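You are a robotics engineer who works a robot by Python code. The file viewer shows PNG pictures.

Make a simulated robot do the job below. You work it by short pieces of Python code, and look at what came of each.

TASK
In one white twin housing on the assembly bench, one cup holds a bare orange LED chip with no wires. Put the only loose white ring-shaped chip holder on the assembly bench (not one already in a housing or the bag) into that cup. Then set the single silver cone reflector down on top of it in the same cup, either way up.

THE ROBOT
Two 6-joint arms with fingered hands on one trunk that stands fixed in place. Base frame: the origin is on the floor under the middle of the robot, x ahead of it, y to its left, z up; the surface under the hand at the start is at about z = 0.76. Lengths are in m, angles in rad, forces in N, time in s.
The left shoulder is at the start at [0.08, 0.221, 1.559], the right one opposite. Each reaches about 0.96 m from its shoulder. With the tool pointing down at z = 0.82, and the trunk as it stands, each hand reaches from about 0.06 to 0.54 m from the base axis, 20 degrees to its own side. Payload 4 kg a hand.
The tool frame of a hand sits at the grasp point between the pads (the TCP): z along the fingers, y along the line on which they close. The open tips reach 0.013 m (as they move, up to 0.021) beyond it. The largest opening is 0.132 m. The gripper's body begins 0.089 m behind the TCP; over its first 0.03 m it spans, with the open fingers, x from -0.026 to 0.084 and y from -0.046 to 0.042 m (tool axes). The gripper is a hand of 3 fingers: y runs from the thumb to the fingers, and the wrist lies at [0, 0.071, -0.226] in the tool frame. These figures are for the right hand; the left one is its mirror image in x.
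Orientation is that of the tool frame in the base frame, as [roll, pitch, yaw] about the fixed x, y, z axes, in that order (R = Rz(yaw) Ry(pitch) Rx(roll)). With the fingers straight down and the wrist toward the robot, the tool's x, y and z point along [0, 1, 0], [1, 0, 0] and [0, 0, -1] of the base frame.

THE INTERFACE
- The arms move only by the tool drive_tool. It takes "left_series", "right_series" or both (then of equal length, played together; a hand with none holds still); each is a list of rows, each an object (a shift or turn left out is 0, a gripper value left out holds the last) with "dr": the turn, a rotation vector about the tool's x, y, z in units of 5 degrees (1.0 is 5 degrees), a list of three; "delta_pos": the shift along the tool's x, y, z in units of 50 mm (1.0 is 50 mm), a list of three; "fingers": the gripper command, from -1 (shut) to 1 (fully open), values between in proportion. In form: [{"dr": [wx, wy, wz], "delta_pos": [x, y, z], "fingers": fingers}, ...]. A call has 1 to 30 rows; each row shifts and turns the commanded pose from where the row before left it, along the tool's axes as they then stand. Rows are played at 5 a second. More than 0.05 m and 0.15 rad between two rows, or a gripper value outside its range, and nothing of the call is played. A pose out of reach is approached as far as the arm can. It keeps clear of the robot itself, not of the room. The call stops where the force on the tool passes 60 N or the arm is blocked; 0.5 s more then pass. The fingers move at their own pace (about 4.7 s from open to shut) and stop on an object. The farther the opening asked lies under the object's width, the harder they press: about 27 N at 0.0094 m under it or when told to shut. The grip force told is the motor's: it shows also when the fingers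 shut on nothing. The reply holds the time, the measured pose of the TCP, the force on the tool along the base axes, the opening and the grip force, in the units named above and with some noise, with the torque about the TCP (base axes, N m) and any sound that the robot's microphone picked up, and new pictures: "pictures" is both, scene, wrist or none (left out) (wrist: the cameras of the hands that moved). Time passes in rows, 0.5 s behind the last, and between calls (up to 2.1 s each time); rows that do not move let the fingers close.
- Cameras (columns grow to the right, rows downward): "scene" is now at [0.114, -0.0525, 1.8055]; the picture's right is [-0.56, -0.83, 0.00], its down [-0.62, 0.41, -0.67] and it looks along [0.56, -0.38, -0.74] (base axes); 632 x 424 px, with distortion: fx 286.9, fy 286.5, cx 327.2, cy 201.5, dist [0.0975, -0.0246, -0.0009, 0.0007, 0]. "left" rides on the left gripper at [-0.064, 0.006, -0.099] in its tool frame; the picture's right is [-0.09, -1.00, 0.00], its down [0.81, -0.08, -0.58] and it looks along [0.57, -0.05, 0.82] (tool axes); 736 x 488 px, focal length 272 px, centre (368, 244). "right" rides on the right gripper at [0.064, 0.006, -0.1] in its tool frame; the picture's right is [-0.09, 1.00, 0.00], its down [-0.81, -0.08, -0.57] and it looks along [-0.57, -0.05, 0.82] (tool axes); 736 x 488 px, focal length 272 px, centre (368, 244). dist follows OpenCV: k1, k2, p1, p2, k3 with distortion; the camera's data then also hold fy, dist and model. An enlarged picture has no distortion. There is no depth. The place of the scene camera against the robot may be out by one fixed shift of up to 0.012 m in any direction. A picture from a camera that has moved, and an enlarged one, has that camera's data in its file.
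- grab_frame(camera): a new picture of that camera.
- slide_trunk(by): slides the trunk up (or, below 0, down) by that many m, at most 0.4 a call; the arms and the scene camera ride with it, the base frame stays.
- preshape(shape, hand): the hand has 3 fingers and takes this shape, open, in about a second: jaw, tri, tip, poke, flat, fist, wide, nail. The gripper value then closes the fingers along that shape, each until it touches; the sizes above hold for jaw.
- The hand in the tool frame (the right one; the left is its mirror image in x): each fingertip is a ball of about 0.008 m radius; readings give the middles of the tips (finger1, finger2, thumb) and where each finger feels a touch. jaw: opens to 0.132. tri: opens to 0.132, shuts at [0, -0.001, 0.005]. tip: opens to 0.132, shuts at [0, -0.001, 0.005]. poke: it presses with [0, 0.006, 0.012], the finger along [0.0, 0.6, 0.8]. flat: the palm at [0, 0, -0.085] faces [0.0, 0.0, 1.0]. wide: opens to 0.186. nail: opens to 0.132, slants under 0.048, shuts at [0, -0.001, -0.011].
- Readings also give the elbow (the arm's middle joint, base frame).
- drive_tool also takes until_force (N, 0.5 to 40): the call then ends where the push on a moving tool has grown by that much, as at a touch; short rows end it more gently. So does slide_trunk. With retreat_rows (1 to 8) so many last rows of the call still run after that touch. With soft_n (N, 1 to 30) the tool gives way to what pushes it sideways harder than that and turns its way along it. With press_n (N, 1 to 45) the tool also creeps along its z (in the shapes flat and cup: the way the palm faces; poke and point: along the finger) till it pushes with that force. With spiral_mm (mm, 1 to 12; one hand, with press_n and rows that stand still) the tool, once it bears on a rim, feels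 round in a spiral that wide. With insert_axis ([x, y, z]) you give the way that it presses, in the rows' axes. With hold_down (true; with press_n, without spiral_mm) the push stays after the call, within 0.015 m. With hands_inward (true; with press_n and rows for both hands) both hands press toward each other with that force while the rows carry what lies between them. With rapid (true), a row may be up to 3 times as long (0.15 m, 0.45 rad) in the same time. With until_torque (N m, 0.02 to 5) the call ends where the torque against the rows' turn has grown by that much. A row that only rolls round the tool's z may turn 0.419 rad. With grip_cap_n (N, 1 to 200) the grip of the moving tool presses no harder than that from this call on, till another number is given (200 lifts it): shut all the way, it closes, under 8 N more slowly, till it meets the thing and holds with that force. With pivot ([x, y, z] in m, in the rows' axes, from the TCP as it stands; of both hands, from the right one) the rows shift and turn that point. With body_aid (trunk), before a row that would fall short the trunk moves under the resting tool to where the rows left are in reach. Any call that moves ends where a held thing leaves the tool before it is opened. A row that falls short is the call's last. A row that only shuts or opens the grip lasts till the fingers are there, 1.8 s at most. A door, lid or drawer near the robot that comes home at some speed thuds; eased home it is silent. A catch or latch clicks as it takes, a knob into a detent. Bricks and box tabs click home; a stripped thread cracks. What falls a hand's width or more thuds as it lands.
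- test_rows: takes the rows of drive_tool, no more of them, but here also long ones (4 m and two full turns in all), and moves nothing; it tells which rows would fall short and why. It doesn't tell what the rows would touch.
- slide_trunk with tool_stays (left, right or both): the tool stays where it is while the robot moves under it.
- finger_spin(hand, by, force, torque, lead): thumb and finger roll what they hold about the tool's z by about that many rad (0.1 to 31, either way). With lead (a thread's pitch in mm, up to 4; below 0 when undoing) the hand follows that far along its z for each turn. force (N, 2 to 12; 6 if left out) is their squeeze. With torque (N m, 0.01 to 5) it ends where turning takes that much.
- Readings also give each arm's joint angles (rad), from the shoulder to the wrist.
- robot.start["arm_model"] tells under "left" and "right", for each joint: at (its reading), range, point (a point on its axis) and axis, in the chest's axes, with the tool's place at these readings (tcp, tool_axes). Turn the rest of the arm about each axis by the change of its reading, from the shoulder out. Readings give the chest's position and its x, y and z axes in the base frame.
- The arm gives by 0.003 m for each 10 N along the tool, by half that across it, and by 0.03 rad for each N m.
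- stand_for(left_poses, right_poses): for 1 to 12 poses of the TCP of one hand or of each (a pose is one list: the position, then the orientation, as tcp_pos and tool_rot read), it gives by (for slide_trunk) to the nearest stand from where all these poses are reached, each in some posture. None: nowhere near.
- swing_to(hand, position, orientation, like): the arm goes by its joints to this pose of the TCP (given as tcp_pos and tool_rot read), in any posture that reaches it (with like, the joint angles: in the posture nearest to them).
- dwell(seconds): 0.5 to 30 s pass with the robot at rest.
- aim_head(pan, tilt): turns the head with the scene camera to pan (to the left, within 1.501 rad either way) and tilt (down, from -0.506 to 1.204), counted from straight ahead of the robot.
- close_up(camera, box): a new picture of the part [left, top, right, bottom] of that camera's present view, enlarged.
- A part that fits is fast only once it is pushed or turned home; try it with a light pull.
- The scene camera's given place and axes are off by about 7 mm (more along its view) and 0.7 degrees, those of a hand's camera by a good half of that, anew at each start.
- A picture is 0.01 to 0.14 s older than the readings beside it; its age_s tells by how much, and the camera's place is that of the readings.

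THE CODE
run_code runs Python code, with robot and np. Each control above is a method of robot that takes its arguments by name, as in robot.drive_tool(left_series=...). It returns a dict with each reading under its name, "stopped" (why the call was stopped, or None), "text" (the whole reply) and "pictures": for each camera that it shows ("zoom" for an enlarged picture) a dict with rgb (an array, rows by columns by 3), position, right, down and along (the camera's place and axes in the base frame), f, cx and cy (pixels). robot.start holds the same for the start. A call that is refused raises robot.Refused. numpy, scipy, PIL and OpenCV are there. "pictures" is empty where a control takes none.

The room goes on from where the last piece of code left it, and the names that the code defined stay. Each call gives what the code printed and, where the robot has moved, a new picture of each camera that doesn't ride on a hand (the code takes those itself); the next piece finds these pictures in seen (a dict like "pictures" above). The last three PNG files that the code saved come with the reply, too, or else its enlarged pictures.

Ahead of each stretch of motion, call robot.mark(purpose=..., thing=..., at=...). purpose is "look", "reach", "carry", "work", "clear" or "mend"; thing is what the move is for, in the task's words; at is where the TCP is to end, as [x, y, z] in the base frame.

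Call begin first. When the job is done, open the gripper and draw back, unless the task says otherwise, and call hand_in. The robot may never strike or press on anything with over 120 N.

Request:
begin()

```text
The code runs in /workdir/runs/start0.
time: 0.0
left_tcp_pos: [0.695, 0.1145, 1.1225]
left_tool_rot: [-3.139, 0.0, 1.571]
left_force: [-0.3, 0.3, 0.1]
left_torque: [0.01, 0.01, 0.0]
left_width: 0.1319
left_gripper_force: 0.1
left_shape: jaw
left_fingertips: [[-0.0116, 0.074, 0.0045], [0.0121, 0.0734, 0.0054], [0.0009, -0.0755, 0.0042]]
left_joint angles: [-0.155, 1.248, 0.0, 0.061, 0.108, -1.997, 0.164]
left_elbow: [0.4419, 0.1621, 1.4772]
right_tcp_pos: [0.6005, -0.2202, 0.942]
right_tool_rot: [-3.14, 0.0, 1.572]
right_force: [0.3, 0.0, -1.2]
right_torque: [-0.01, 0.01, 0.01]
right_width: 0.1319
right_gripper_force: 0.1
right_shape: jaw
right_fingertips: [[0.012, 0.0747, 0.0047], [-0.0122, 0.0746, 0.0042], [-0.0002, -0.0754, 0.0043]]
right_joint angles: [0.0, 0.675, 0.0, 0.653, 0.0, -2.025, 0.0]
right_elbow: [0.3422, -0.2206, 1.287]
trunk travel left (down, up): [-0.811, 0.029]
chest position: [0.0057, -0.001, 1.5585]
chest axes: [[1.0, 0.0, -0.004], [0.0, 1.0, 0.0003], [0.004, -0.0003, 1.0]]
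head pan, tilt: [-0.593, 0.833]
at 0 s; pictures: scene
```

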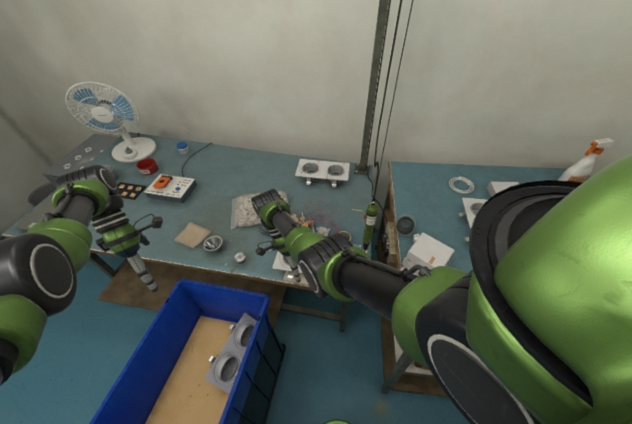

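```python
from PIL import Image
import json
def save(p,name,scale=1):
    im=Image.fromarray(np.asarray(p['rgb']).astype(np.uint8))
    if scale!=1: im=im.resize((int(im.width*scale),int(im.height*scale)),Image.LANCZOS)
    im.save(name)
print({k:v for k,v in robot.start.items() if k not in('pictures','text')})
z=robot.close_up(camera='scene',box=[160,140,380,300]); print(z['text']); 
z1=z['pictures']['zoom']; print({k:v for k,v in z1.items() if k!='rgb'}, z1['rgb'].shape)
save(z1,'z1.png')
r=robot.grab_frame(camera='right'); pr=r['pictures']['right']; save(pr,'r.png',1.5)
print({k:v for k,v in pr.items() if k!='rgb'})
l=robot.grab_frame(camera='left'); pl=l['pictures']['left']; save(pl,'l.png',1.5)
print({k:v for k,v in pl.items() if k!='rgb'})
```

```text
{'stopped': None, 'time': 0.0, 'left_tcp_pos': [0.695, 0.1145, 1.1225], 'left_tool_rot': [-3.139, 0.0, 1.571], 'left_force': [-0.3, 0.3, 0.1], 'left_torque': [0.01, 0.01, 0.0], 'left_width': 0.1319, 'left_gripper_force': 0.1, 'left_shape': 'jaw', 'left_fingertips': [[-0.0116, 0.074, 0.0045], [0.0121, 0.0734, 0.0054], [0.0009, -0.0755, 0.0042]], 'left_joint angles': [-0.155, 1.248, 0.0, 0.061, 0.108, -1.997, 0.164], 'left_elbow': [0.4419, 0.1621, 1.4772], 'right_tcp_pos': [0.6005, -0.2202, 0.942], 'right_tool_rot': [-3.14, 0.0, 1.572], 'right_force': [0.3, 0.0, -1.2], 'right_torque': [-0.01, 0.01, 0.01], 'right_width': 0.1319, 'right_gripper_force': 0.1, 'right_shape': 'jaw', 'right_fingertips': [[0.012, 0.0747, 0.0047], [-0.0122, 0.0746, 0.0042], [-0.0002, -0.0754, 0.0043]], 'right_joint angles': [0.0, 0.675, 0.0, 0.653, 0.0, -2.025, 0.0], 'right_elbow': [0.3422, -0.2206, 1.287], 'trunk travel left (down, up)': [-0.811, 0.029], 'chest position': [0.0057, -0.001, 1.5585], 'chest axes': [[1.0, 0.0, -0.004], [0.0, 1.0,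 0.0003], [0.004, -0.0003, 1.0]], 'head pan, tilt': [-0.593, 0.833], 'arm_model': {'left': {'at': [-0.15533, 1.24739, 0.0, 0.06196, 0.10891, -1.99701, 0.16493], 'range': [[-1.8675, 1.8675], [-1.15192, 2.16421], [0.0, 0.0], [0.03491, 2.56563], [-2.86234, 2.86234], [-2.00713, 2.00713], [-3.00197, 3.00197]], 'point': [[0.0734, 0.2214, 0.104], [0.0738, 0.2214, 0.0004], [0.1793, 0.2049, -0.035], [0.4373, 0.1645, -0.0814], [0.5323, 0.1496, -0.146], [0.7545, 0.1149, -0.2052], [0.7098, 0.1149, -0.2591]], 'axis': [[-0.004, 0.0003, 1.0], [-0.1546, -0.988, -0.0003], [0.0, 0.0, 0.0], [-0.1546, -0.988, -0.0003], [-0.9554, 0.1495, 0.2548], [-0.1263, -0.9864, 0.1049], [0.6381, 0.0001, 0.77]], 'slides': [False, False, False, False, False, False, False], 'tcp': [0.6852, 0.1148, -0.4313], 'tool_axes': [[0.0, 1.0, -0.0002], [1.0, 0.0, 0.0061], [0.0061, -0.0002, -1.0]]}, 'right': {'at': [0.0, 0.67509, 0.0, 0.65345, 0.0, -2.02388, 0.0], 'range': [[-1.8675, 1.8675], [-1.15192, 2.16421], [0.0, 0.0], [0.03491, 2.56563], [-2.86234, 2.86234], [-2.00713, 2.00713], [-3.00197, 3.00197]], 'point': [[0.0734, -0.2203, 0.1041], [0.0738, -0.2203, 0.0005], [0.1444, -0.2203, -0.087], [0.3388, -0.2204, -0.2675], [0.4362, -0.2204, -0.3302], [0.6622, -0.2204, -0.3851], [0.6176, -0.2204, -0.439]], 'axis': [[0.004, -0.0003, -1.0], [0.0, -1.0, 0.0003], [0.0, 0.0, 0.0], [0.0, -1.0, 0.0003], [0.9717, -0.0001, -0.2361], [0.0, -1.0, 0.0004], [-0.6376, -0.0003, -0.7703]], 'slides': [False, False, False, False, False, False, False], 'tcp': [0.593, -0.2205, -0.6112], 'tool_axes': [[0.0, 1.0, -0.0004], [1.0, 0.0, 0.0067], [0.0067, -0.0004, -1.0]]}}}
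2.66 times; it has an f, cx and cy of its own
{'position': array([ 0.114 , -0.0525,  1.8055]), 'right': array([-0.5591, -0.8291,  0.002 ]), 'down': array([-0.6159,  0.4138, -0.6704]), 'along': array([ 0.555, -0.376, -0.742]), 'f': 763.2, 'cx': 462.2, 'cy': 162.3, 'age_s': 0.041} (421, 632, 3)
{'position': array([ 0.6065, -0.1572,  1.0424]), 'right': array([ 0.9958, -0.0913, -0.0019]), 'down': array([-0.0736, -0.8148,  0.5751]), 'along': array([-0.0539, -0.5725, -0.8181]), 'f': 272.2, 'cx': 368.0, 'cy': 244.0, 'age_s': 0.021}
{'position': array([0.7009, 0.0507, 1.2214]), 'right': array([-0.9957, -0.0929,  0.0014]), 'down': array([-0.0752,  0.814 ,  0.5759]), 'along': array([-0.0546,  0.5734, -0.8175]), 'f': 272.2, 'cx': 368.0, 'cy': 244.0, 'age_s': 0.036}
at 0 s; pictures: z1.png, r.png, l.png
```

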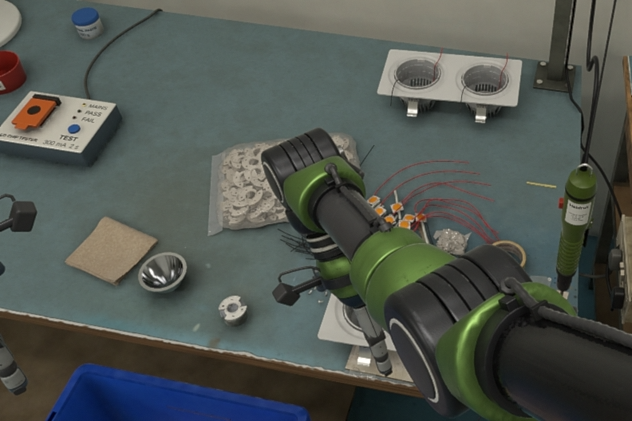

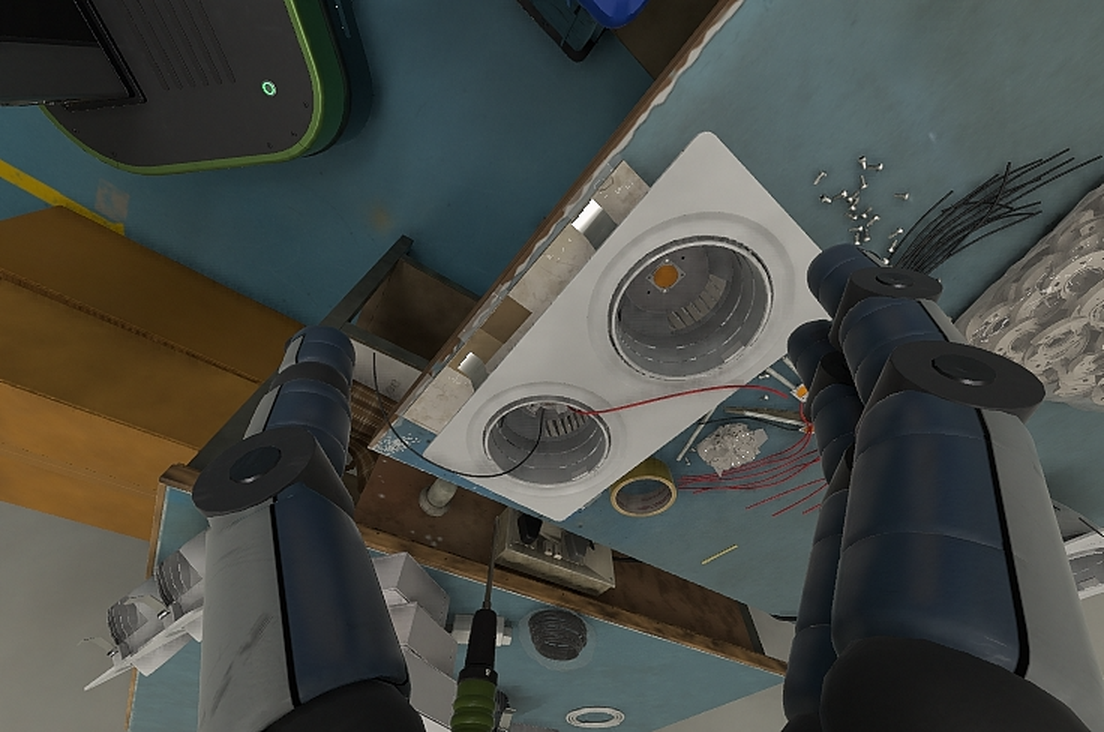

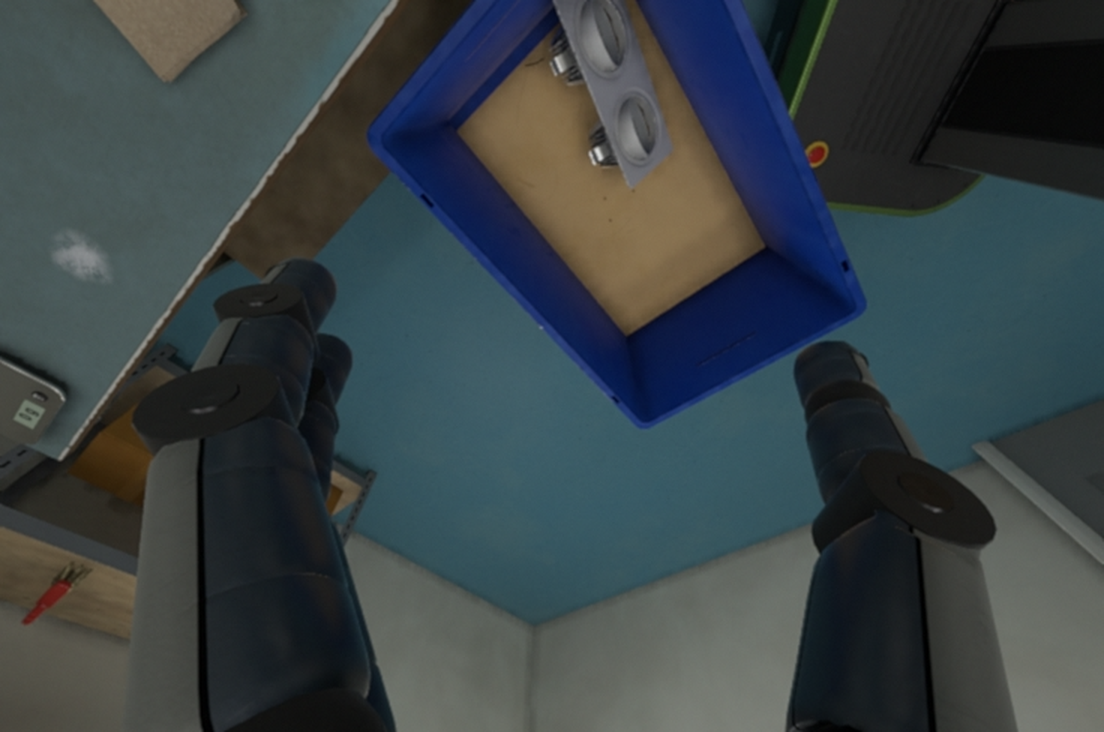

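```python
def zoom(cam,box,name,scale=1.5):
    z=robot.close_up(camera=cam,box=box); p=z['pictures']['zoom']; save(p,name,scale)
    print(name,z['text'],{k:v for k,v in p.items() if k!='rgb'},p['rgb'].shape)
    return p
zc=zoom('right',[385,140,535,270],'zc.png')
zr=zoom('scene',[195,230,265,275],'zr.png')
zh=zoom('scene',[220,243,260,272],'zh.png')
```

```text
zc.png 3.75 times; it has an f, cx and cy of its own {'position': array([ 0.6065, -0.1572,  1.0424]), 'right': array([ 0.9958, -0.0913, -0.0019]), 'down': array([-0.0736, -0.8148,  0.5751]), 'along': array([-0.0539, -0.5725, -0.8181]), 'f': 1021.7, 'cx': 22.6, 'cy': 390.4, 'age_s': 0.021} (488, 736, 3)
zr.png 9.27 times; it has an f, cx and cy of its own {'position': array([ 0.114 , -0.0525,  1.8055]), 'right': array([-0.5591, -0.8291,  0.002 ]), 'down': array([-0.6159,  0.4138, -0.6704]), 'along': array([ 0.555, -0.376, -0.742]), 'f': 2660.5, 'cx': 1203.4, 'cy': -257.4, 'age_s': 0.041} (421, 632, 3)
zh.png 14.56 times; it has an f, cx and cy of its own {'position': array([ 0.114 , -0.0525,  1.8055]), 'right': array([-0.5591, -0.8291,  0.002 ]), 'down': array([-0.6159,  0.4138, -0.6704]), 'along': array([ 0.555, -0.376, -0.742]), 'f': 4176.9, 'cx': 1569.8, 'cy': -597.1, 'age_s': 0.041} (421, 632, 3)
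at 0 s; pictures: zc.png, zr.png, zh.png
```

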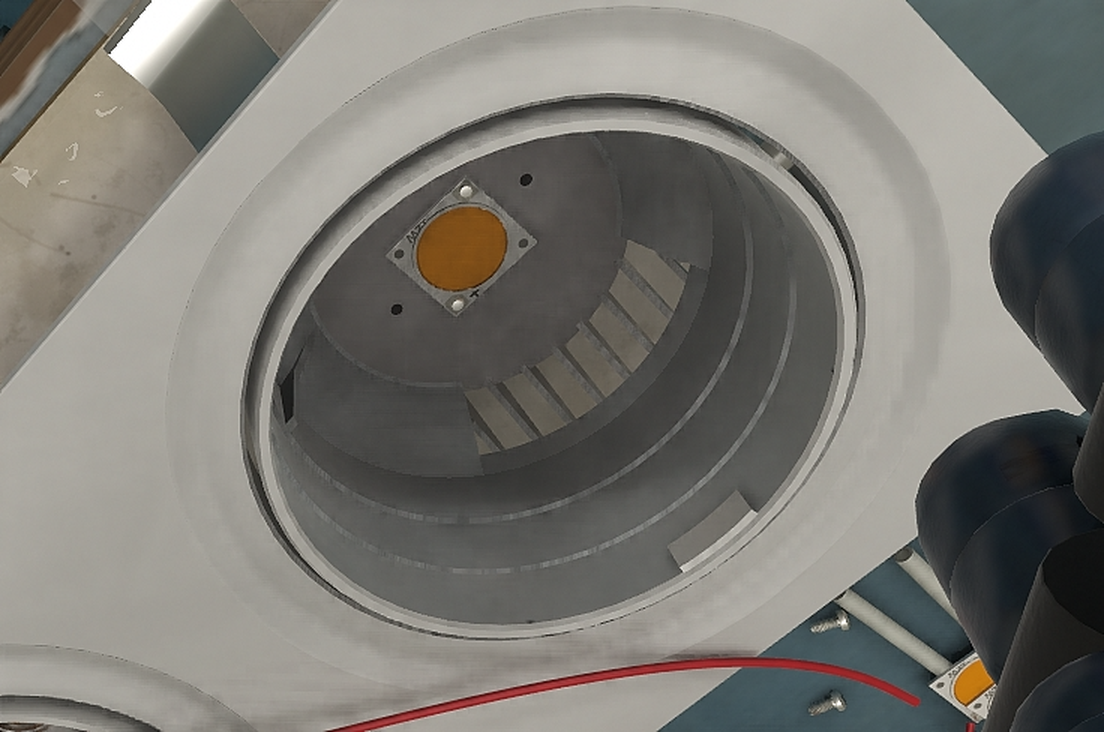

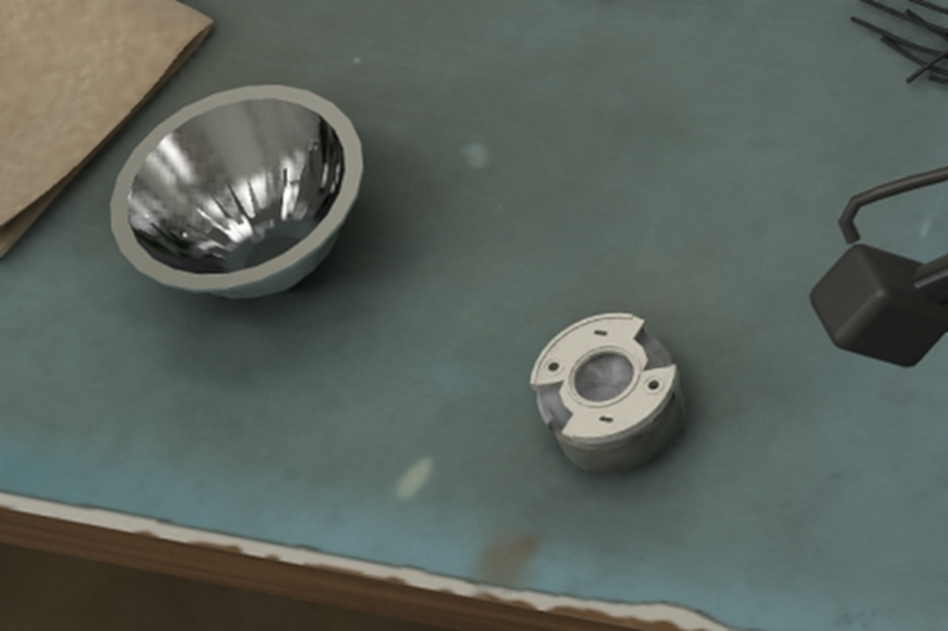

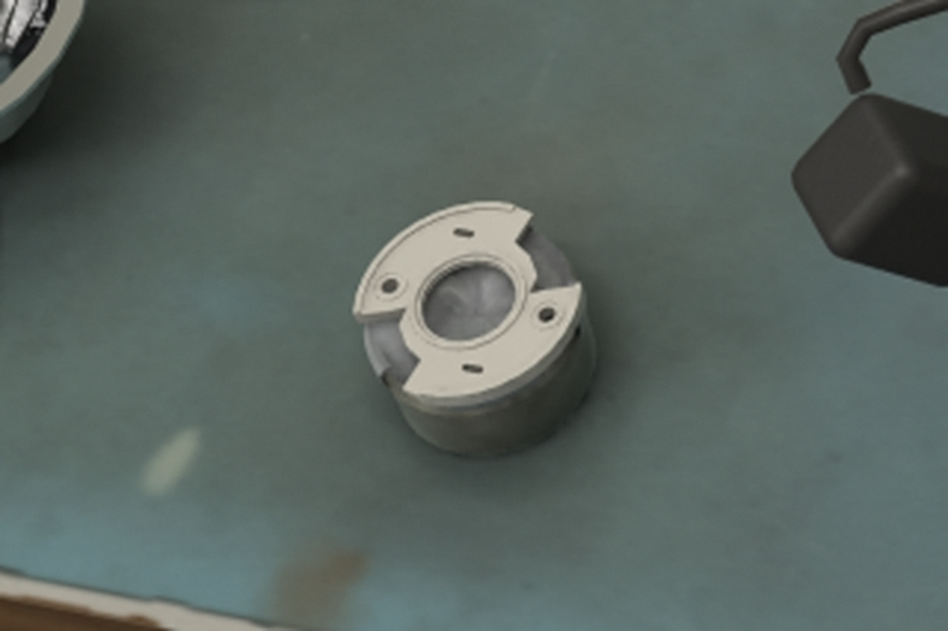

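```python
def ray(p,u,v):
    d=np.array(p['along'])+np.array(p['right'])*(u-p['cx'])/p['f']+np.array(p['down'])*(v-p['cy'])/p['f']
    return np.array(p['position']),d/np.linalg.norm(d)
def onz(p,u,v,z):
    o,d=ray(p,u,v); return o+d*(z-o[2])/d[2]
def proj(p,X):
    X=np.asarray(X)-np.array(p['position']); a=X@np.array(p['along'])
    return np.stack([p['cx']+p['f']*(X@np.array(p['right']))/a,p['cy']+p['f']*(X@np.array(p['down']))/a],-1)
def circ(P):
    P=np.array(P)[:,:2]; A=np.c_[2*P,np.ones(len(P))]; s=np.linalg.lstsq(A,(P**2).sum(1),rcond=None)[0]
    r=np.sqrt(s[2]+s[0]**2+s[1]**2); return s[:2].round(4),round(r,4),np.std(np.linalg.norm(P-s[:2],axis=1)).round(5)
np.set_printoptions(precision=4,suppress=True)
ring=[(354,310),(372,265),(410,225),(460,204),(505,202),(531,213),(581,288),(570,330),(540,368),(490,395),(440,400),(405,391)]
for z in (0.76,0.78,0.79,0.80):
    print(z,circ([onz(zh,u/1.5,v/1.5,z) for u,v in ring]))
base=[(410,428),(440,449),(480,456),(520,449),(560,426),(590,385),(596,360)]
print('base',circ([onz(zh,u/1.5,v/1.5,.76) for u,v in base]))
refl=[(111,210),(125,160),(170,113),(220,91),(270,84),(320,96),(352,125),(363,165),(350,212),(310,255),(255,285),(205,291),(160,283),(125,255)]
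for z in (0.78,0.79,0.80):
    print('refl',z,circ([onz(zr,u/1.5,v/1.5,z) for u,v in refl]))
cup=[(272,400),(290,320),(340,248),(420,185),(510,145),(610,131),(700,143),(780,185),(828,250),(840,320),(825,400),(780,480),(700,560),(620,605),(530,622),(440,615),(360,580),(300,510)]
for z in (0.80,0.82,0.84,0.86):
    print('cup',z,circ([onz(zc,u/1.5,v/1.5,z) for u,v in cup]))
for z in (0.76,0.77,0.78,0.79,0.80):
    print('chip',z,onz(zc,461/1.5,248/1.5,z), np.linalg.norm(onz(zc,466/1.5,178/1.5,z)-onz(zc,538/1.5,242/1.5,z)), np.linalg.norm(onz(zc,526/1.5,180/1.5,z)-onz(zc,397/1.5,310/1.5,z)))
zs=zoom('scene',[255,235,325,290],'zs.png')
zb=zoom('scene',[290,150,355,192],'zb.png')
zc2=zoom('right',[300,240,430,340],'zc2.png')
```

```text
0.76 (array([ 0.8415, -0.1094]), np.float64(0.0218), np.float64(0.0004))
0.78 (array([ 0.8276, -0.1083]), np.float64(0.0214), np.float64(0.0004))
0.79 (array([ 0.8206, -0.1078]), np.float64(0.0212), np.float64(0.00039))
0.8 (array([ 0.8137, -0.1072]), np.float64(0.0209), np.float64(0.00039))
base (array([ 0.8242, -0.108 ]), np.float64(0.0186), np.float64(9e-05))
refl 0.78 (array([ 0.9533, -0.0415]), np.float64(0.0378), np.float64(0.00049))
refl 0.79 (array([ 0.9451, -0.0416]), np.float64(0.0374), np.float64(0.00049))
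refl 0.8 (array([ 0.9369, -0.0417]), np.float64(0.0371), np.float64(0.00048))
cup 0.8 (array([ 0.6858, -0.2949]), np.float64(0.0492), np.float64(0.00058))
cup 0.82 (array([ 0.6792, -0.2836]), np.float64(0.0451), np.float64(0.00054))
cup 0.84 (array([ 0.6727, -0.2722]), np.float64(0.0411), np.float64(0.00049))
cup 0.86 (array([ 0.6661, -0.2608]), np.float64(0.037), np.float64(0.00044))
chip 0.76 [ 0.6781 -0.2822  0.76  ] 0.020547317751454186 0.033931545004819756
chip 0.77 [ 0.6756 -0.2778  0.77  ] 0.01981972151379637 0.03273000304289259
chip 0.78 [ 0.6731 -0.2734  0.78  ] 0.01909212527613871 0.031528461080965624
chip 0.79 [ 0.6705 -0.2689  0.79  ] 0.01836452903848105 0.030326919119038533
chip 0.8 [ 0.668  -0.2645  0.8   ] 0.017636932800823235 0.02912537715711156
zs.png 7.73 times; it has an f, cx and cy of its own {'position': array([ 0.114 , -0.0525,  1.8055]), 'right': array([-0.5591, -0.8291,  0.002 ]), 'down': array([-0.6159,  0.4138, -0.6704]), 'along': array([ 0.555, -0.376, -0.742]), 'f': 2216.5, 'cx': 601.5, 'cy': -257.7, 'age_s': 0.041} (421, 632, 3)
zb.png 9.73 times; it has an f, cx and cy of its own {'position': array([ 0.114 , -0.0525,  1.8055]), 'right': array([-0.5591, -0.8291,  0.002 ]), 'down': array([-0.6159,  0.4138, -0.6704]), 'along': array([ 0.555, -0.376, -0.742]), 'f': 2790.8, 'cx': 361.5, 'cy': 506.4, 'age_s': 0.041} (421, 632, 3)
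zc2.png 4.88 times; it has an f, cx and cy of its own {'position': array([ 0.6065, -0.1572,  1.0424]), 'right': array([ 0.9958, -0.0913, -0.0019]), 'down': array([-0.0736, -0.8148,  0.5751]), 'along': array([-0.0539, -0.5725, -0.8181]), 'f': 1328.2, 'cx': 382.6, 'cy': 19.5, 'age_s': 0.021} (488, 736, 3)
at 0 s; pictures: zs.png, zb.png, zc2.png
```

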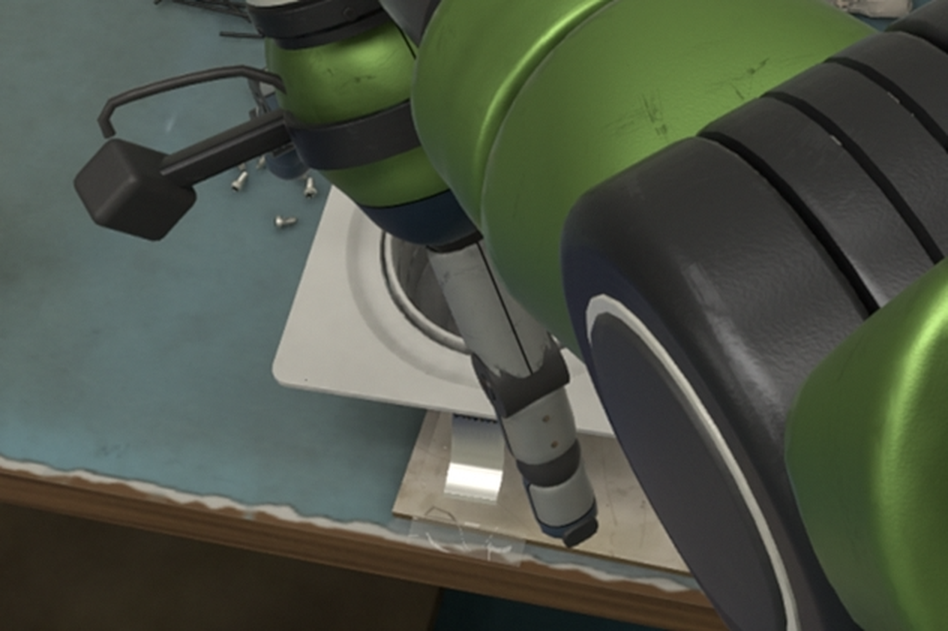

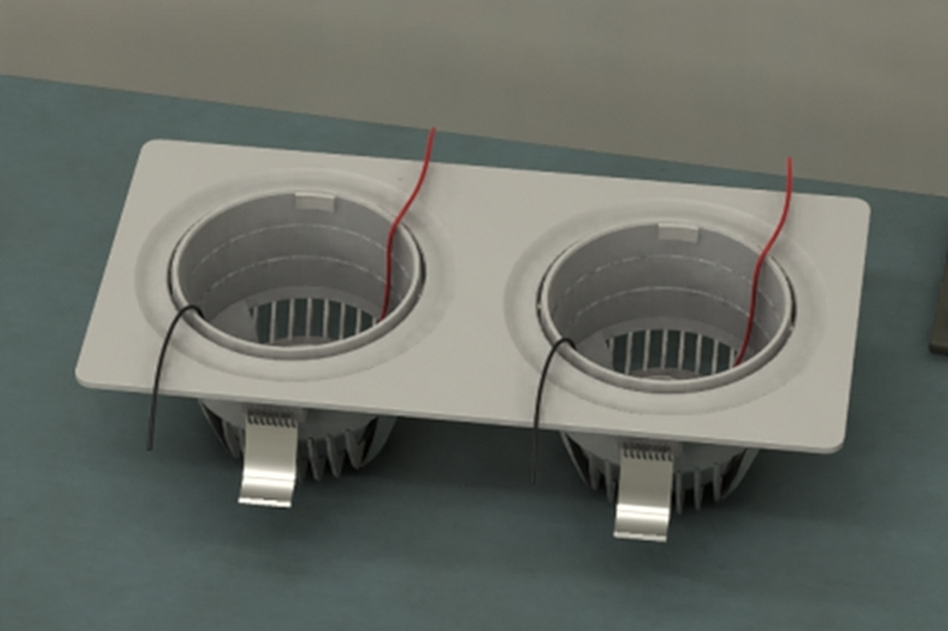

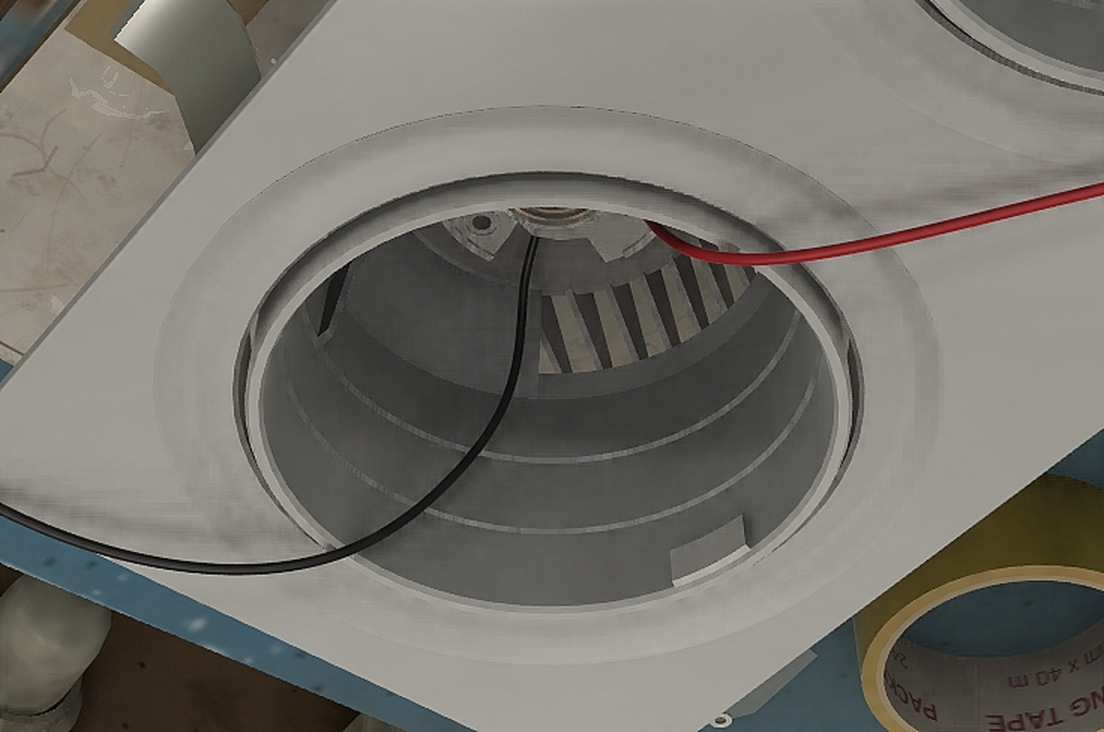

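```python
def tri(*obs):
    A=np.zeros((3,3));b=np.zeros(3);rs=[]
    for p,u,v in obs:
        o,d=ray(p,u,v);M=np.eye(3)-np.outer(d,d);A+=M;b+=M@o;rs.append((o,M))
    X=np.linalg.solve(A,b);return X,[round(float(np.linalg.norm(M@(X-o))),4) for o,M in rs]
print('corner',tri((zs,275/1.5,379/1.5),(pr,707/1.5,131/1.5)))
print('screw',tri((zs,286/1.5,222/1.5),(pr,820/1.5,178/1.5)), onz(zs,286/1.5,222/1.5,.762),onz(pr,820/1.5,178/1.5,.762))
for z in (.82,.83,.84,.85): print(z,onz(zs,275/1.5,379/1.5,z),onz(pr,707/1.5,131/1.5,z))
zl=zoom('scene',[70,195,190,300],'zl.png')
zf=zoom('scene',[198,232,228,254],'zf.png')
zt=zoom('right',[100,190,330,488],'zt.png')
```

```text
corner (array([ 0.669 , -0.1832,  0.846 ]), [0.0023, 0.0023])
screw (array([ 0.7994, -0.2359,  0.716 ]), [0.0021, 0.0021]) [ 0.7725 -0.2293  0.762 ] [ 0.7704 -0.2237  0.762 ]
0.82 [ 0.684  -0.1891  0.82  ] [ 0.6774 -0.1839  0.82  ]
0.83 [ 0.6782 -0.1877  0.83  ] [ 0.6742 -0.1827  0.83  ]
0.84 [ 0.6724 -0.1863  0.84  ] [ 0.671  -0.1815  0.84  ]
0.85 [ 0.6666 -0.1849  0.85  ] [ 0.6678 -0.1803  0.85  ]
zl.png 4.12 times; it has an f, cx and cy of its own {'position': array([ 0.114 , -0.0525,  1.8055]), 'right': array([-0.5591, -0.8291,  0.002 ]), 'down': array([-0.6159,  0.4138, -0.6704]), 'along': array([ 0.555, -0.376, -0.742]), 'f': 1180.6, 'cx': 1091.8, 'cy': 26.1, 'age_s': 0.041} (421, 632, 3)
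zf.png 15.66 times; it has an f, cx and cy of its own {'position': array([ 0.114 , -0.0525,  1.8055]), 'right': array([-0.5591, -0.8291,  0.002 ]), 'down': array([-0.6159,  0.4138, -0.6704]), 'along': array([ 0.555, -0.376, -0.742]), 'f': 4493.4, 'cx': 2076.6, 'cy': -431.6, 'age_s': 0.041} (421, 632, 3)
zt.png 1.64 times; it has an f, cx and cy of its own {'position': array([ 0.6065, -0.1572,  1.0424]), 'right': array([ 0.9958, -0.0913, -0.0019]), 'down': array([-0.0736, -0.8148,  0.5751]), 'along': array([-0.0539, -0.5725, -0.8181]), 'f': 445.7, 'cx': 602.6, 'cy': 88.4, 'age_s': 0.021} (488, 736, 3)
at 0 s; pictures: zl.png, zf.png, zt.png
```

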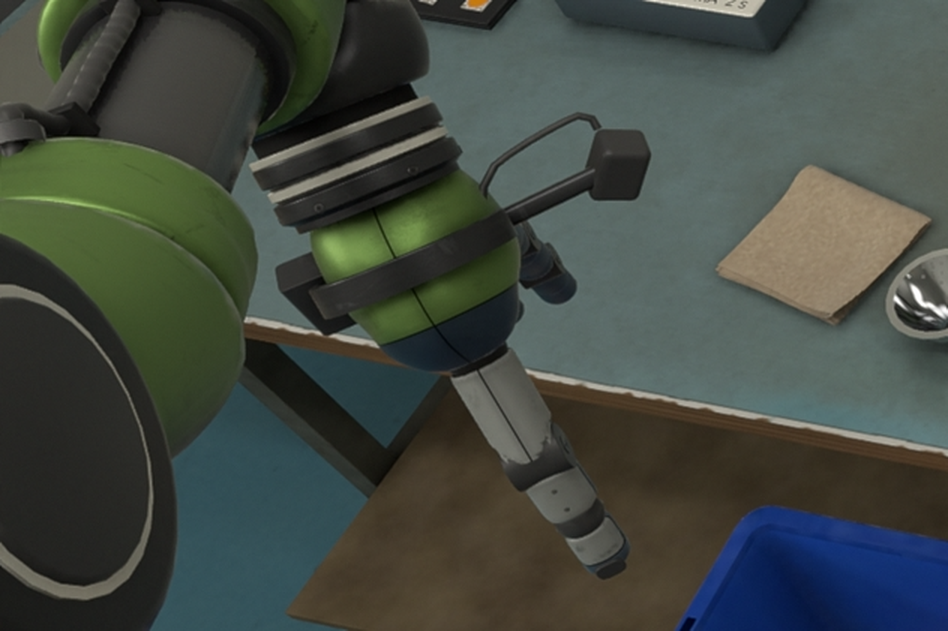

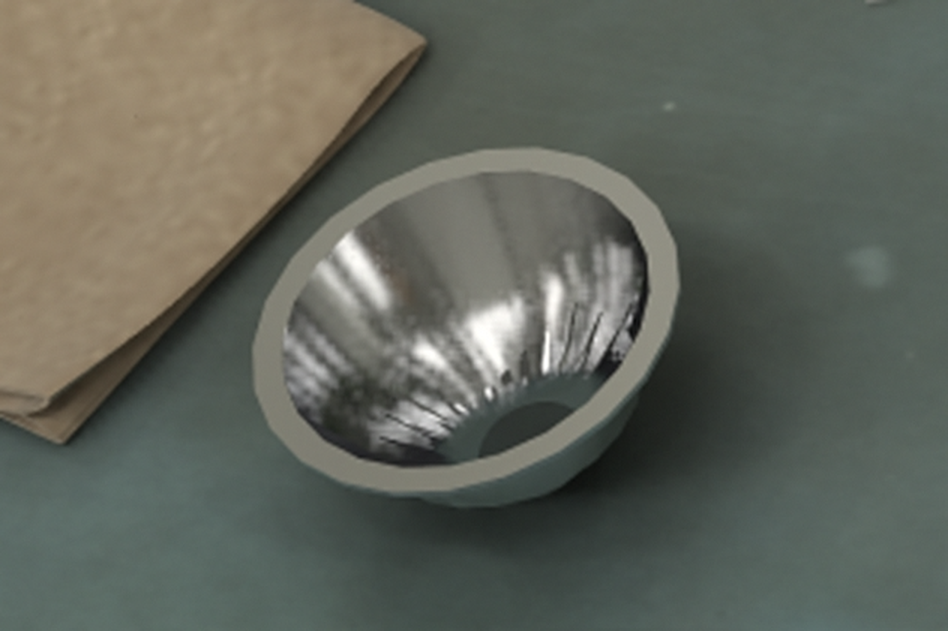

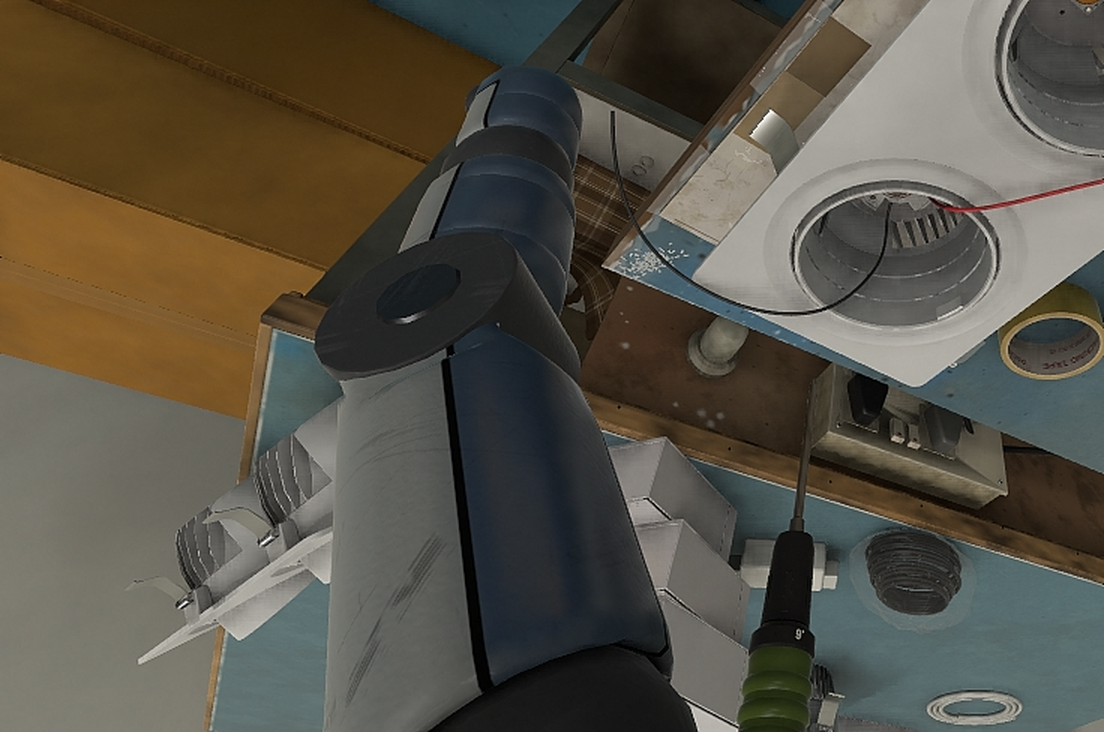

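```python
from scipy.spatial.transform import Rotation as Rot
from scipy.optimize import least_squares
AM=robot.start['arm_model']
CH0=np.array(robot.start['chest position']); CA=np.array(robot.start['chest axes']).T
def fk(q,dz=0,side='right',pts=False):
    m=AM[side];R=np.eye(3);t=np.zeros(3);P=[]
    for i in range(7):
        a=np.array(m['axis'][i]);p=np.array(m['point'][i]);P.append(R@p+t)
        if np.linalg.norm(a)<.5: continue
        Ri=Rot.from_rotvec(a/np.linalg.norm(a)*(q[i]-m['at'][i])).as_matrix()
        t=t+R@(p-Ri@p);R=R@Ri
    c=CH0+[0,0,dz]
    pos=c+CA@(R@np.array(m['tcp'])+t);Rt=CA@R@np.array(m['tool_axes']).T
    if pts: return pos,Rt,[c+CA@p for p in P]
    return pos,Rt
q0=np.array(robot.start['right_joint angles']); print(fk(q0))
idx=[0,1,3,4,5,6]
def ik(pos,R,qi,dz=0,side='right'):
    rg=np.array(AM[side]['range'])[idx]; lo=rg[:,0].copy(); lo[2]=0.22
    def f(x):
        q=np.zeros(7);q[idx]=x;p,Rt=fk(q,dz,side)
        return np.r_[p-pos,0.2*Rot.from_matrix(Rt@R.T).as_rotvec()]
    s=least_squares(f,np.clip(np.array(qi)[idx],lo+1e-3,rg[:,1]-1e-3),bounds=(lo,rg[:,1]))
    q=np.zeros(7);q[idx]=s.x;return q,np.linalg.norm(s.fun)
R0=np.array([[0,1,0],[1,0,0],[0,0,-1.]]).T
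def Rz(d): return Rot.from_euler('z',d,degrees=True).as_matrix()
def Rdown(yaw,tx=0,ty=0): return Rz(yaw)@R0@Rot.from_euler('x',tx,degrees=True).as_matrix()@Rot.from_euler('y',ty,degrees=True).as_matrix()
def ang(a,b): d=b-a; return np.degrees(np.arctan2(d[1],d[0]))
zz=0.785
print('ring holes',ang(onz(zh,389/1.5,286/1.5,zz),onz(zh,546/1.5,314/1.5,zz)),np.linalg.norm(onz(zh,389/1.5,286/1.5,zz)-onz(zh,546/1.5,314/1.5,zz)))
print('notch',ang((onz(zh,354/1.5,313/1.5,zz)+onz(zh,403/1.5,391/1.5,zz))/2,(onz(zh,531/1.5,213/1.5,zz)+onz(zh,581/1.5,285/1.5,zz))/2))
print('floor holes',ang(onz(zc,526/1.5,180/1.5,.78),onz(zc,397/1.5,310/1.5,.78)))
for sg in (1,-1):
    q=q0.copy()
    for k in range(0,18,2):
        s=k/16;p=np.array([.6005,-.2202,.942])*(1-s)+s*np.array([.70,-.165,.95])
        q,e=ik(p,Rdown(sg*160*s),q);print(sg*160*s,q,round(e,4))
    for yaw in (130,140,150,160,170,180,190):
        qq,e=ik(np.array([.824,-.108,.79]),Rdown(sg*yaw),q,-.4);q2,e2=ik(np.array([.673,-.272,.83]),Rdown(sg*yaw),q,-.4);print(' ring',sg*yaw,qq,round(e,4),' cup',q2,round(e2,4))
zk=zoom('scene',[150,260,300,360],'zk.png')
```

```text
(array([ 0.5958, -0.2213,  0.9448]), array([[-0.    ,  1.    ,  0.001 ],
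       [ 1.    , -0.    , -0.0001],
       [-0.0001,  0.001 , -1.    ]]))
ring holes -135.07060334528765 0.031150384175112924
notch -86.31358222377816
floor holes -133.09124035147238
0.0 [-0.0018  0.7133  0.      0.5737  0.0014 -1.985   0.0019] 0.0
20.0 [-0.0536  0.7842  0.      0.442  -0.1988 -1.8964 -0.2935] 0.0
40.0 [-0.1002  0.8046  0.      0.4053 -0.3805 -1.7993 -0.5713] 0.0
60.0 [-0.139   0.7626  0.      0.49   -0.5369 -1.7071 -0.857 ] 0.0
80.0 [-0.1671  0.6994  0.      0.6119 -0.6505 -1.5823 -1.145 ] 0.0
100.0 [-0.1823  0.6368  0.      0.7283 -0.7079 -1.4185 -1.4316] 0.0
120.0 [-0.183   0.5844  0.      0.8229 -0.6989 -1.2275 -1.7284] 0.0
140.0 [-0.1695  0.5498  0.      0.8848 -0.6093 -1.0288 -2.0611] 0.0
160.0 [-0.1441  0.5403  0.      0.9037 -0.4162 -0.8519 -2.4676] 0.0
 ring 130 [-0.2342  1.2665  0.      0.22   -0.6642 -1.1846 -1.8712] 0.0079  cup [-0.0062  0.6341  0.      1.5863 -0.5231 -1.7079 -2.4741] 0.0
 ring 140 [-0.2258  1.2663  0.      0.22   -0.6126 -1.0995 -2.041 ] 0.0011  cup [ 0.0098  0.6141  0.      1.6233 -0.4221 -1.6543 -2.6168] 0.0
 ring 150 [-0.2142  1.132   0.      0.497  -0.4994 -1.1259 -2.3027] 0.0  cup [ 0.0289  0.5985  0.      1.652  -0.3103 -1.6122 -2.7631] 0.0
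 ring 160 [-0.2     1.074   0.      0.6144 -0.3861 -1.0987 -2.5205] 0.0  cup [ 0.0504  0.5878  0.      1.6716 -0.1902 -1.5831 -2.9124] 0.0
 ring 170 [-0.1839  1.0401  0.      0.6822 -0.2598 -1.0707 -2.7354] 0.0  cup [ 0.0669  0.581   0.      1.6816 -0.0903 -1.5673 -3.002 ] 0.0127
 ring 180 [-0.1665  1.0221  0.      0.7181 -0.1229 -1.0521 -2.9524] 0.0  cup [ 0.0745  0.5761  0.      1.6884 -0.0264 -1.561  -3.002 ] 0.0441
 ring 190 [-0.177   1.038   0.      0.6825 -0.1106 -1.0304 -3.002 ] 0.0257  cup [ 0.0832  0.575   0.      1.6943  0.0403 -1.5645 -3.002 ] 0.0754
-0.0 [-0.0018  0.7133  0.      0.5737  0.0014 -1.985   0.0019] 0.0
-20.0 [ 0.027   0.7778  0.      0.4543  0.2166 -1.897   0.3206] 0.0
-40.0 [ 0.0509  0.7802  0.      0.4528  0.4097 -1.8027  0.6243] 0.0
-60.0 [ 0.0664  0.7276  0.      0.5562  0.5687 -1.6973  0.9329] 0.0
-80.0 [ 0.0701  0.6598  0.      0.684   0.6736 -1.55    1.2391] 0.0
-100.0 [ 0.0596  0.5956  0.      0.8004  0.711  -1.3634  1.5449] 0.0
-120.0 [ 0.0335  0.5454  0.      0.8891  0.6688 -1.155   1.8702] 0.0
-140.0 [-0.007   0.5177  0.      0.9381  0.5271 -0.9521  2.2513] 0.0
-160.0 [-0.0578  0.521   0.      0.9357  0.2612 -0.7969  2.7312] 0.0
 ring -130 [-0.0843  1.156   0.      0.4479  0.5286 -1.129   2.2403] 0.0  cup [ 0.1892  0.6575  0.      1.5425  0.6097 -1.7697  2.3374] 0.0
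 ring -140 [-0.0979  1.0868  0.      0.5885  0.4182 -1.1066  2.4623] 0.0  cup [ 0.1765  0.6337  0.      1.5869  0.5211 -1.7065  2.4771] 0.0
 ring -150 [-0.1135  1.0477  0.      0.6671  0.2953 -1.0775  2.677 ] 0.0  cup [ 0.1604  0.6138  0.      1.6238  0.4199 -1.6531  2.6199] 0.0
 ring -160 [-0.1306  1.0257  0.      0.711   0.1609 -1.0558  2.8934] 0.0  cup [ 0.1413  0.5983  0.      1.6523  0.3079 -1.6113  2.7663] 0.0
 ring -170 [-0.1301  1.0297  0.      0.7005  0.1032 -1.0385  3.002 ] 0.0167  cup [ 0.1198  0.5877  0.      1.6718  0.1876 -1.5826  2.9156] 0.0
 ring -180 [-0.1061  1.2627  0.      0.22    0.1624 -0.837   3.002 ] 0.0478  cup [ 0.1036  0.5809  0.      1.6817  0.089  -1.5671  3.002 ] 0.0134
 ring -190 [-0.0808  1.2553  0.      0.22    0.2185 -0.8175  3.002 ] 0.0784  cup [ 0.096   0.5761  0.      1.6885  0.0251 -1.561   3.002 ] 0.0448
zk.png 4.30 times; it has an f, cx and cy of its own {'position': array([ 0.114 , -0.0525,  1.8055]), 'right': array([-0.5591, -0.8291,  0.002 ]), 'down': array([-0.6159,  0.4138, -0.6704]), 'along': array([ 0.555, -0.376, -0.742]), 'f': 1232.6, 'cx': 741.5, 'cy': -243.9, 'age_s': 0.041} (421, 632, 3)
at 0 s; pictures: zk.png
```

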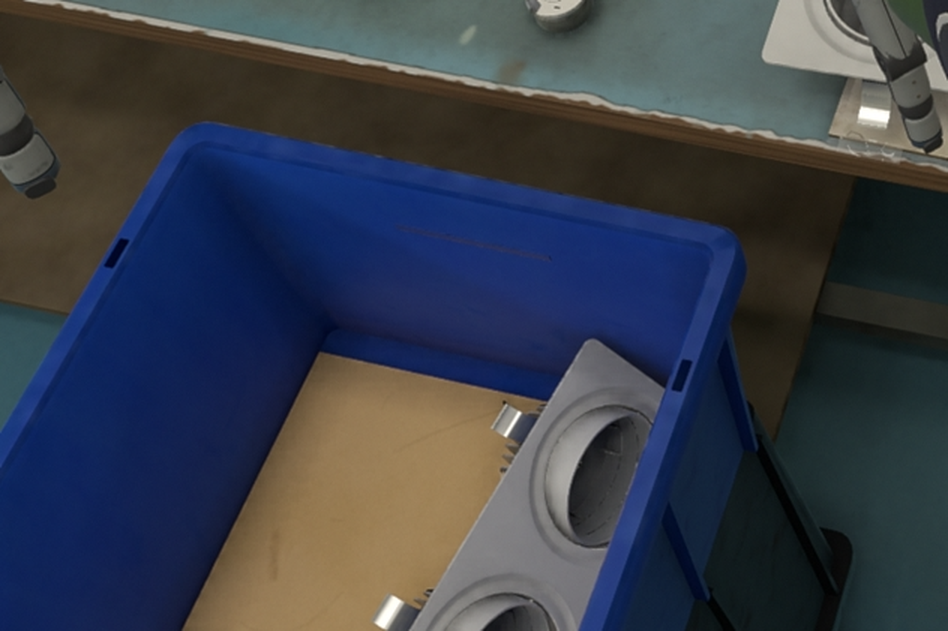

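```python
X,e=tri((zk,117/1.5,252/1.5),(pl,428/1.5,200/1.5));print('crate slot',X,e)
print('crate corner',tri((zk,200/1.5,125/1.5),(pl,368/1.5,134/1.5)))
print('clip',tri((zk,510/1.5,420/1.5),(pl,560/1.5,66/1.5)))
print('crate others',onz(zk,740/1.5,245/1.5,X[2]),onz(pl,645/1.5,427/1.5,X[2]),onz(pl,865/1.5,310/1.5,X[2]))
print('bench edge',[onz(zk,u/1.5,v/1.5,.76) for u,v in [(90,5),(500,82),(940,162)]],[onz(pl,u/1.5,v/1.5,.76) for u,v in [(395,0),(230,228),(62,458)]])
# reflector height
hole=[(478,452),(487,430),(510,411),(545,402),(573,406)]
print('hole',circ([onz(zf,u/1.5,v/1.5,.762) for u,v in hole]))
rim=[(253,352),(268,298),(308,245),(365,198),(426,164),(485,150),(540,148),(588,158),(628,180),(660,212),(676,252),(680,300),(660,350),(617,403),(560,450),(497,480),(440,494),(385,494),(338,485),(298,464),(270,432),(256,395)]
rin=[(283,365),(295,305),(345,235),(420,188),(510,170),(590,187),(640,235),(648,280),(630,340),(570,410),(490,453),(410,466),(340,448),(298,410)]
for z in (.79,.795,.80,.805): print(z,circ([onz(zf,u/1.5,v/1.5,z) for u,v in rim]),circ([onz(zf,u/1.5,v/1.5,z) for u,v in rin]))
def pose(p,R): return [float(x) for x in p]+[float(x) for x in Rot.from_matrix(R).as_euler('xyz')]
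for yaw in (-155,155):
    print(yaw,robot.stand_for(right_poses=[pose([.824,-.108,.787],Rdown(yaw)),pose([.824,-.108,.9],Rdown(yaw)),pose([.673,-.272,.80],Rdown(yaw))])['text'])
for tx in (0,10,20,25,30,35):
    R=Rdown(-150,tx);print(tx,R[:,2],robot.stand_for(right_poses=[pose([.937,-.042,.80],R)])['text'])
```

```text
crate slot [0.8276 0.1751 0.7434] [0.0014, 0.0014]
crate corner (array([0.8828, 0.1132, 0.7446]), [0.0011, 0.0011])
clip (array([0.6912, 0.0345, 0.5569]), [0.002, 0.002])
crate others [ 0.6254 -0.1322  0.7434] [0.5096 0.4913 0.7434] [0.2698 0.2592 0.7434]
bench edge [array([0.9963, 0.1446, 0.76  ]), array([ 0.7967, -0.0539,  0.76  ]), array([ 0.597 , -0.2548,  0.76  ])] [array([0.8377, 0.009 , 0.76  ]), array([1.0452, 0.2199, 0.76  ]), array([1.4527, 0.6318, 0.76  ])]
hole (array([ 0.9337, -0.0418]), np.float64(0.01), np.float64(0.00015))
0.79 (array([ 0.945 , -0.0415]), np.float64(0.0371), np.float64(0.00037)) (array([ 0.9459, -0.0417]), np.float64(0.0316), np.float64(0.00024))
0.795 (array([ 0.941 , -0.0416]), np.float64(0.0369), np.float64(0.00037)) (array([ 0.9418, -0.0418]), np.float64(0.0315), np.float64(0.00024))
0.8 (array([ 0.9369, -0.0416]), np.float64(0.0367), np.float64(0.00037)) (array([ 0.9377, -0.0418]), np.float64(0.0313), np.float64(0.00024))
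0.805 (array([ 0.9328, -0.0417]), np.float64(0.0365), np.float64(0.00037)) (array([ 0.9336, -0.0419]), np.float64(0.0312), np.float64(0.00024))
-155 by: None
155 by: None
0 [ 0.  0. -1.] by: None
10 [ 0.1504  0.0868 -0.9848] by: None
20 [ 0.2962  0.171  -0.9397] by: None
25 [ 0.366   0.2113 -0.9063] by: None
30 [ 0.433  0.25  -0.866] by: None
35 [ 0.4967  0.2868 -0.8192] by: None
at 0 s; pictures: scene
```

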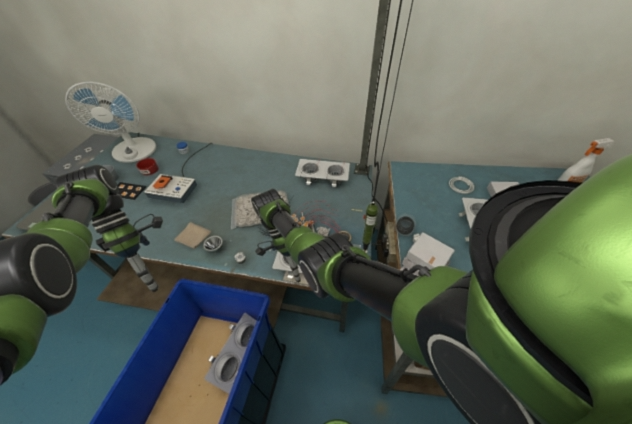

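```python
def sf(ps,hand='right'):
    return robot.stand_for(**{hand+'_poses':ps})['text']
print(sf([pose([.6,-.22,.942],Rdown(0))]))
for name,p in (('cup',[.673,-.272,.82]),('ring',[.824,-.108,.787]),('mid',[.76,-.15,.8])):
    for yaw in (-90,-120,-150,150):
        print(name,yaw,[ (tx,sf([pose(p,Rdown(yaw,tx))])) for tx in (0,10,20,35)])
print([ (tx,sf([pose([.937,-.042,.80],Rdown(-150,tx))])) for tx in (40,50,60)])
```

```text
by: None
cup -90 [(0, 'by: -0.3'), (10, 'by: -0.3'), (20, 'by: -0.3'), (35, 'by: -0.4')]
cup -120 [(0, 'by: -0.4'), (10, 'by: -0.4'), (20, 'by: -0.4'), (35, 'by: -0.4')]
cup -150 [(0, 'by: -0.3'), (10, 'by: -0.3'), (20, 'by: -0.3'), (35, 'by: -0.3')]
cup 150 [(0, 'by: -0.3'), (10, 'by: -0.3'), (20, 'by: -0.3'), (35, 'by: -0.3')]
ring -90 [(0, 'by: None'), (10, 'by: None'), (20, 'by: None'), (35, 'by: None')]
ring -120 [(0, 'by: None'), (10, 'by: None'), (20, 'by: -0.5'), (35, 'by: -0.6')]
ring -150 [(0, 'by: None'), (10, 'by: -0.5'), (20, 'by: -0.5'), (35, 'by: -0.6')]
ring 150 [(0, 'by: None'), (10, 'by: -0.5'), (20, 'by: -0.5'), (35, 'by: -0.6')]
mid -90 [(0, 'by: -0.5'), (10, 'by: -0.5'), (20, 'by: -0.6'), (35, 'by: None')]
mid -120 [(0, 'by: -0.5'), (10, 'by: -0.5'), (20, 'by: -0.5'), (35, 'by: -0.6')]
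mid -150 [(0, 'by: -0.5'), (10, 'by: -0.5'), (20, 'by: -0.4'), (35, 'by: -0.4')]
mid 150 [(0, 'by: -0.5'), (10, 'by: -0.5'), (20, 'by: -0.5'), (35, 'by: -0.5')]
[(40, 'by: None'), (50, 'by: -0.6'), (60, 'by: -0.7')]
at 0 s; pictures: scene
```

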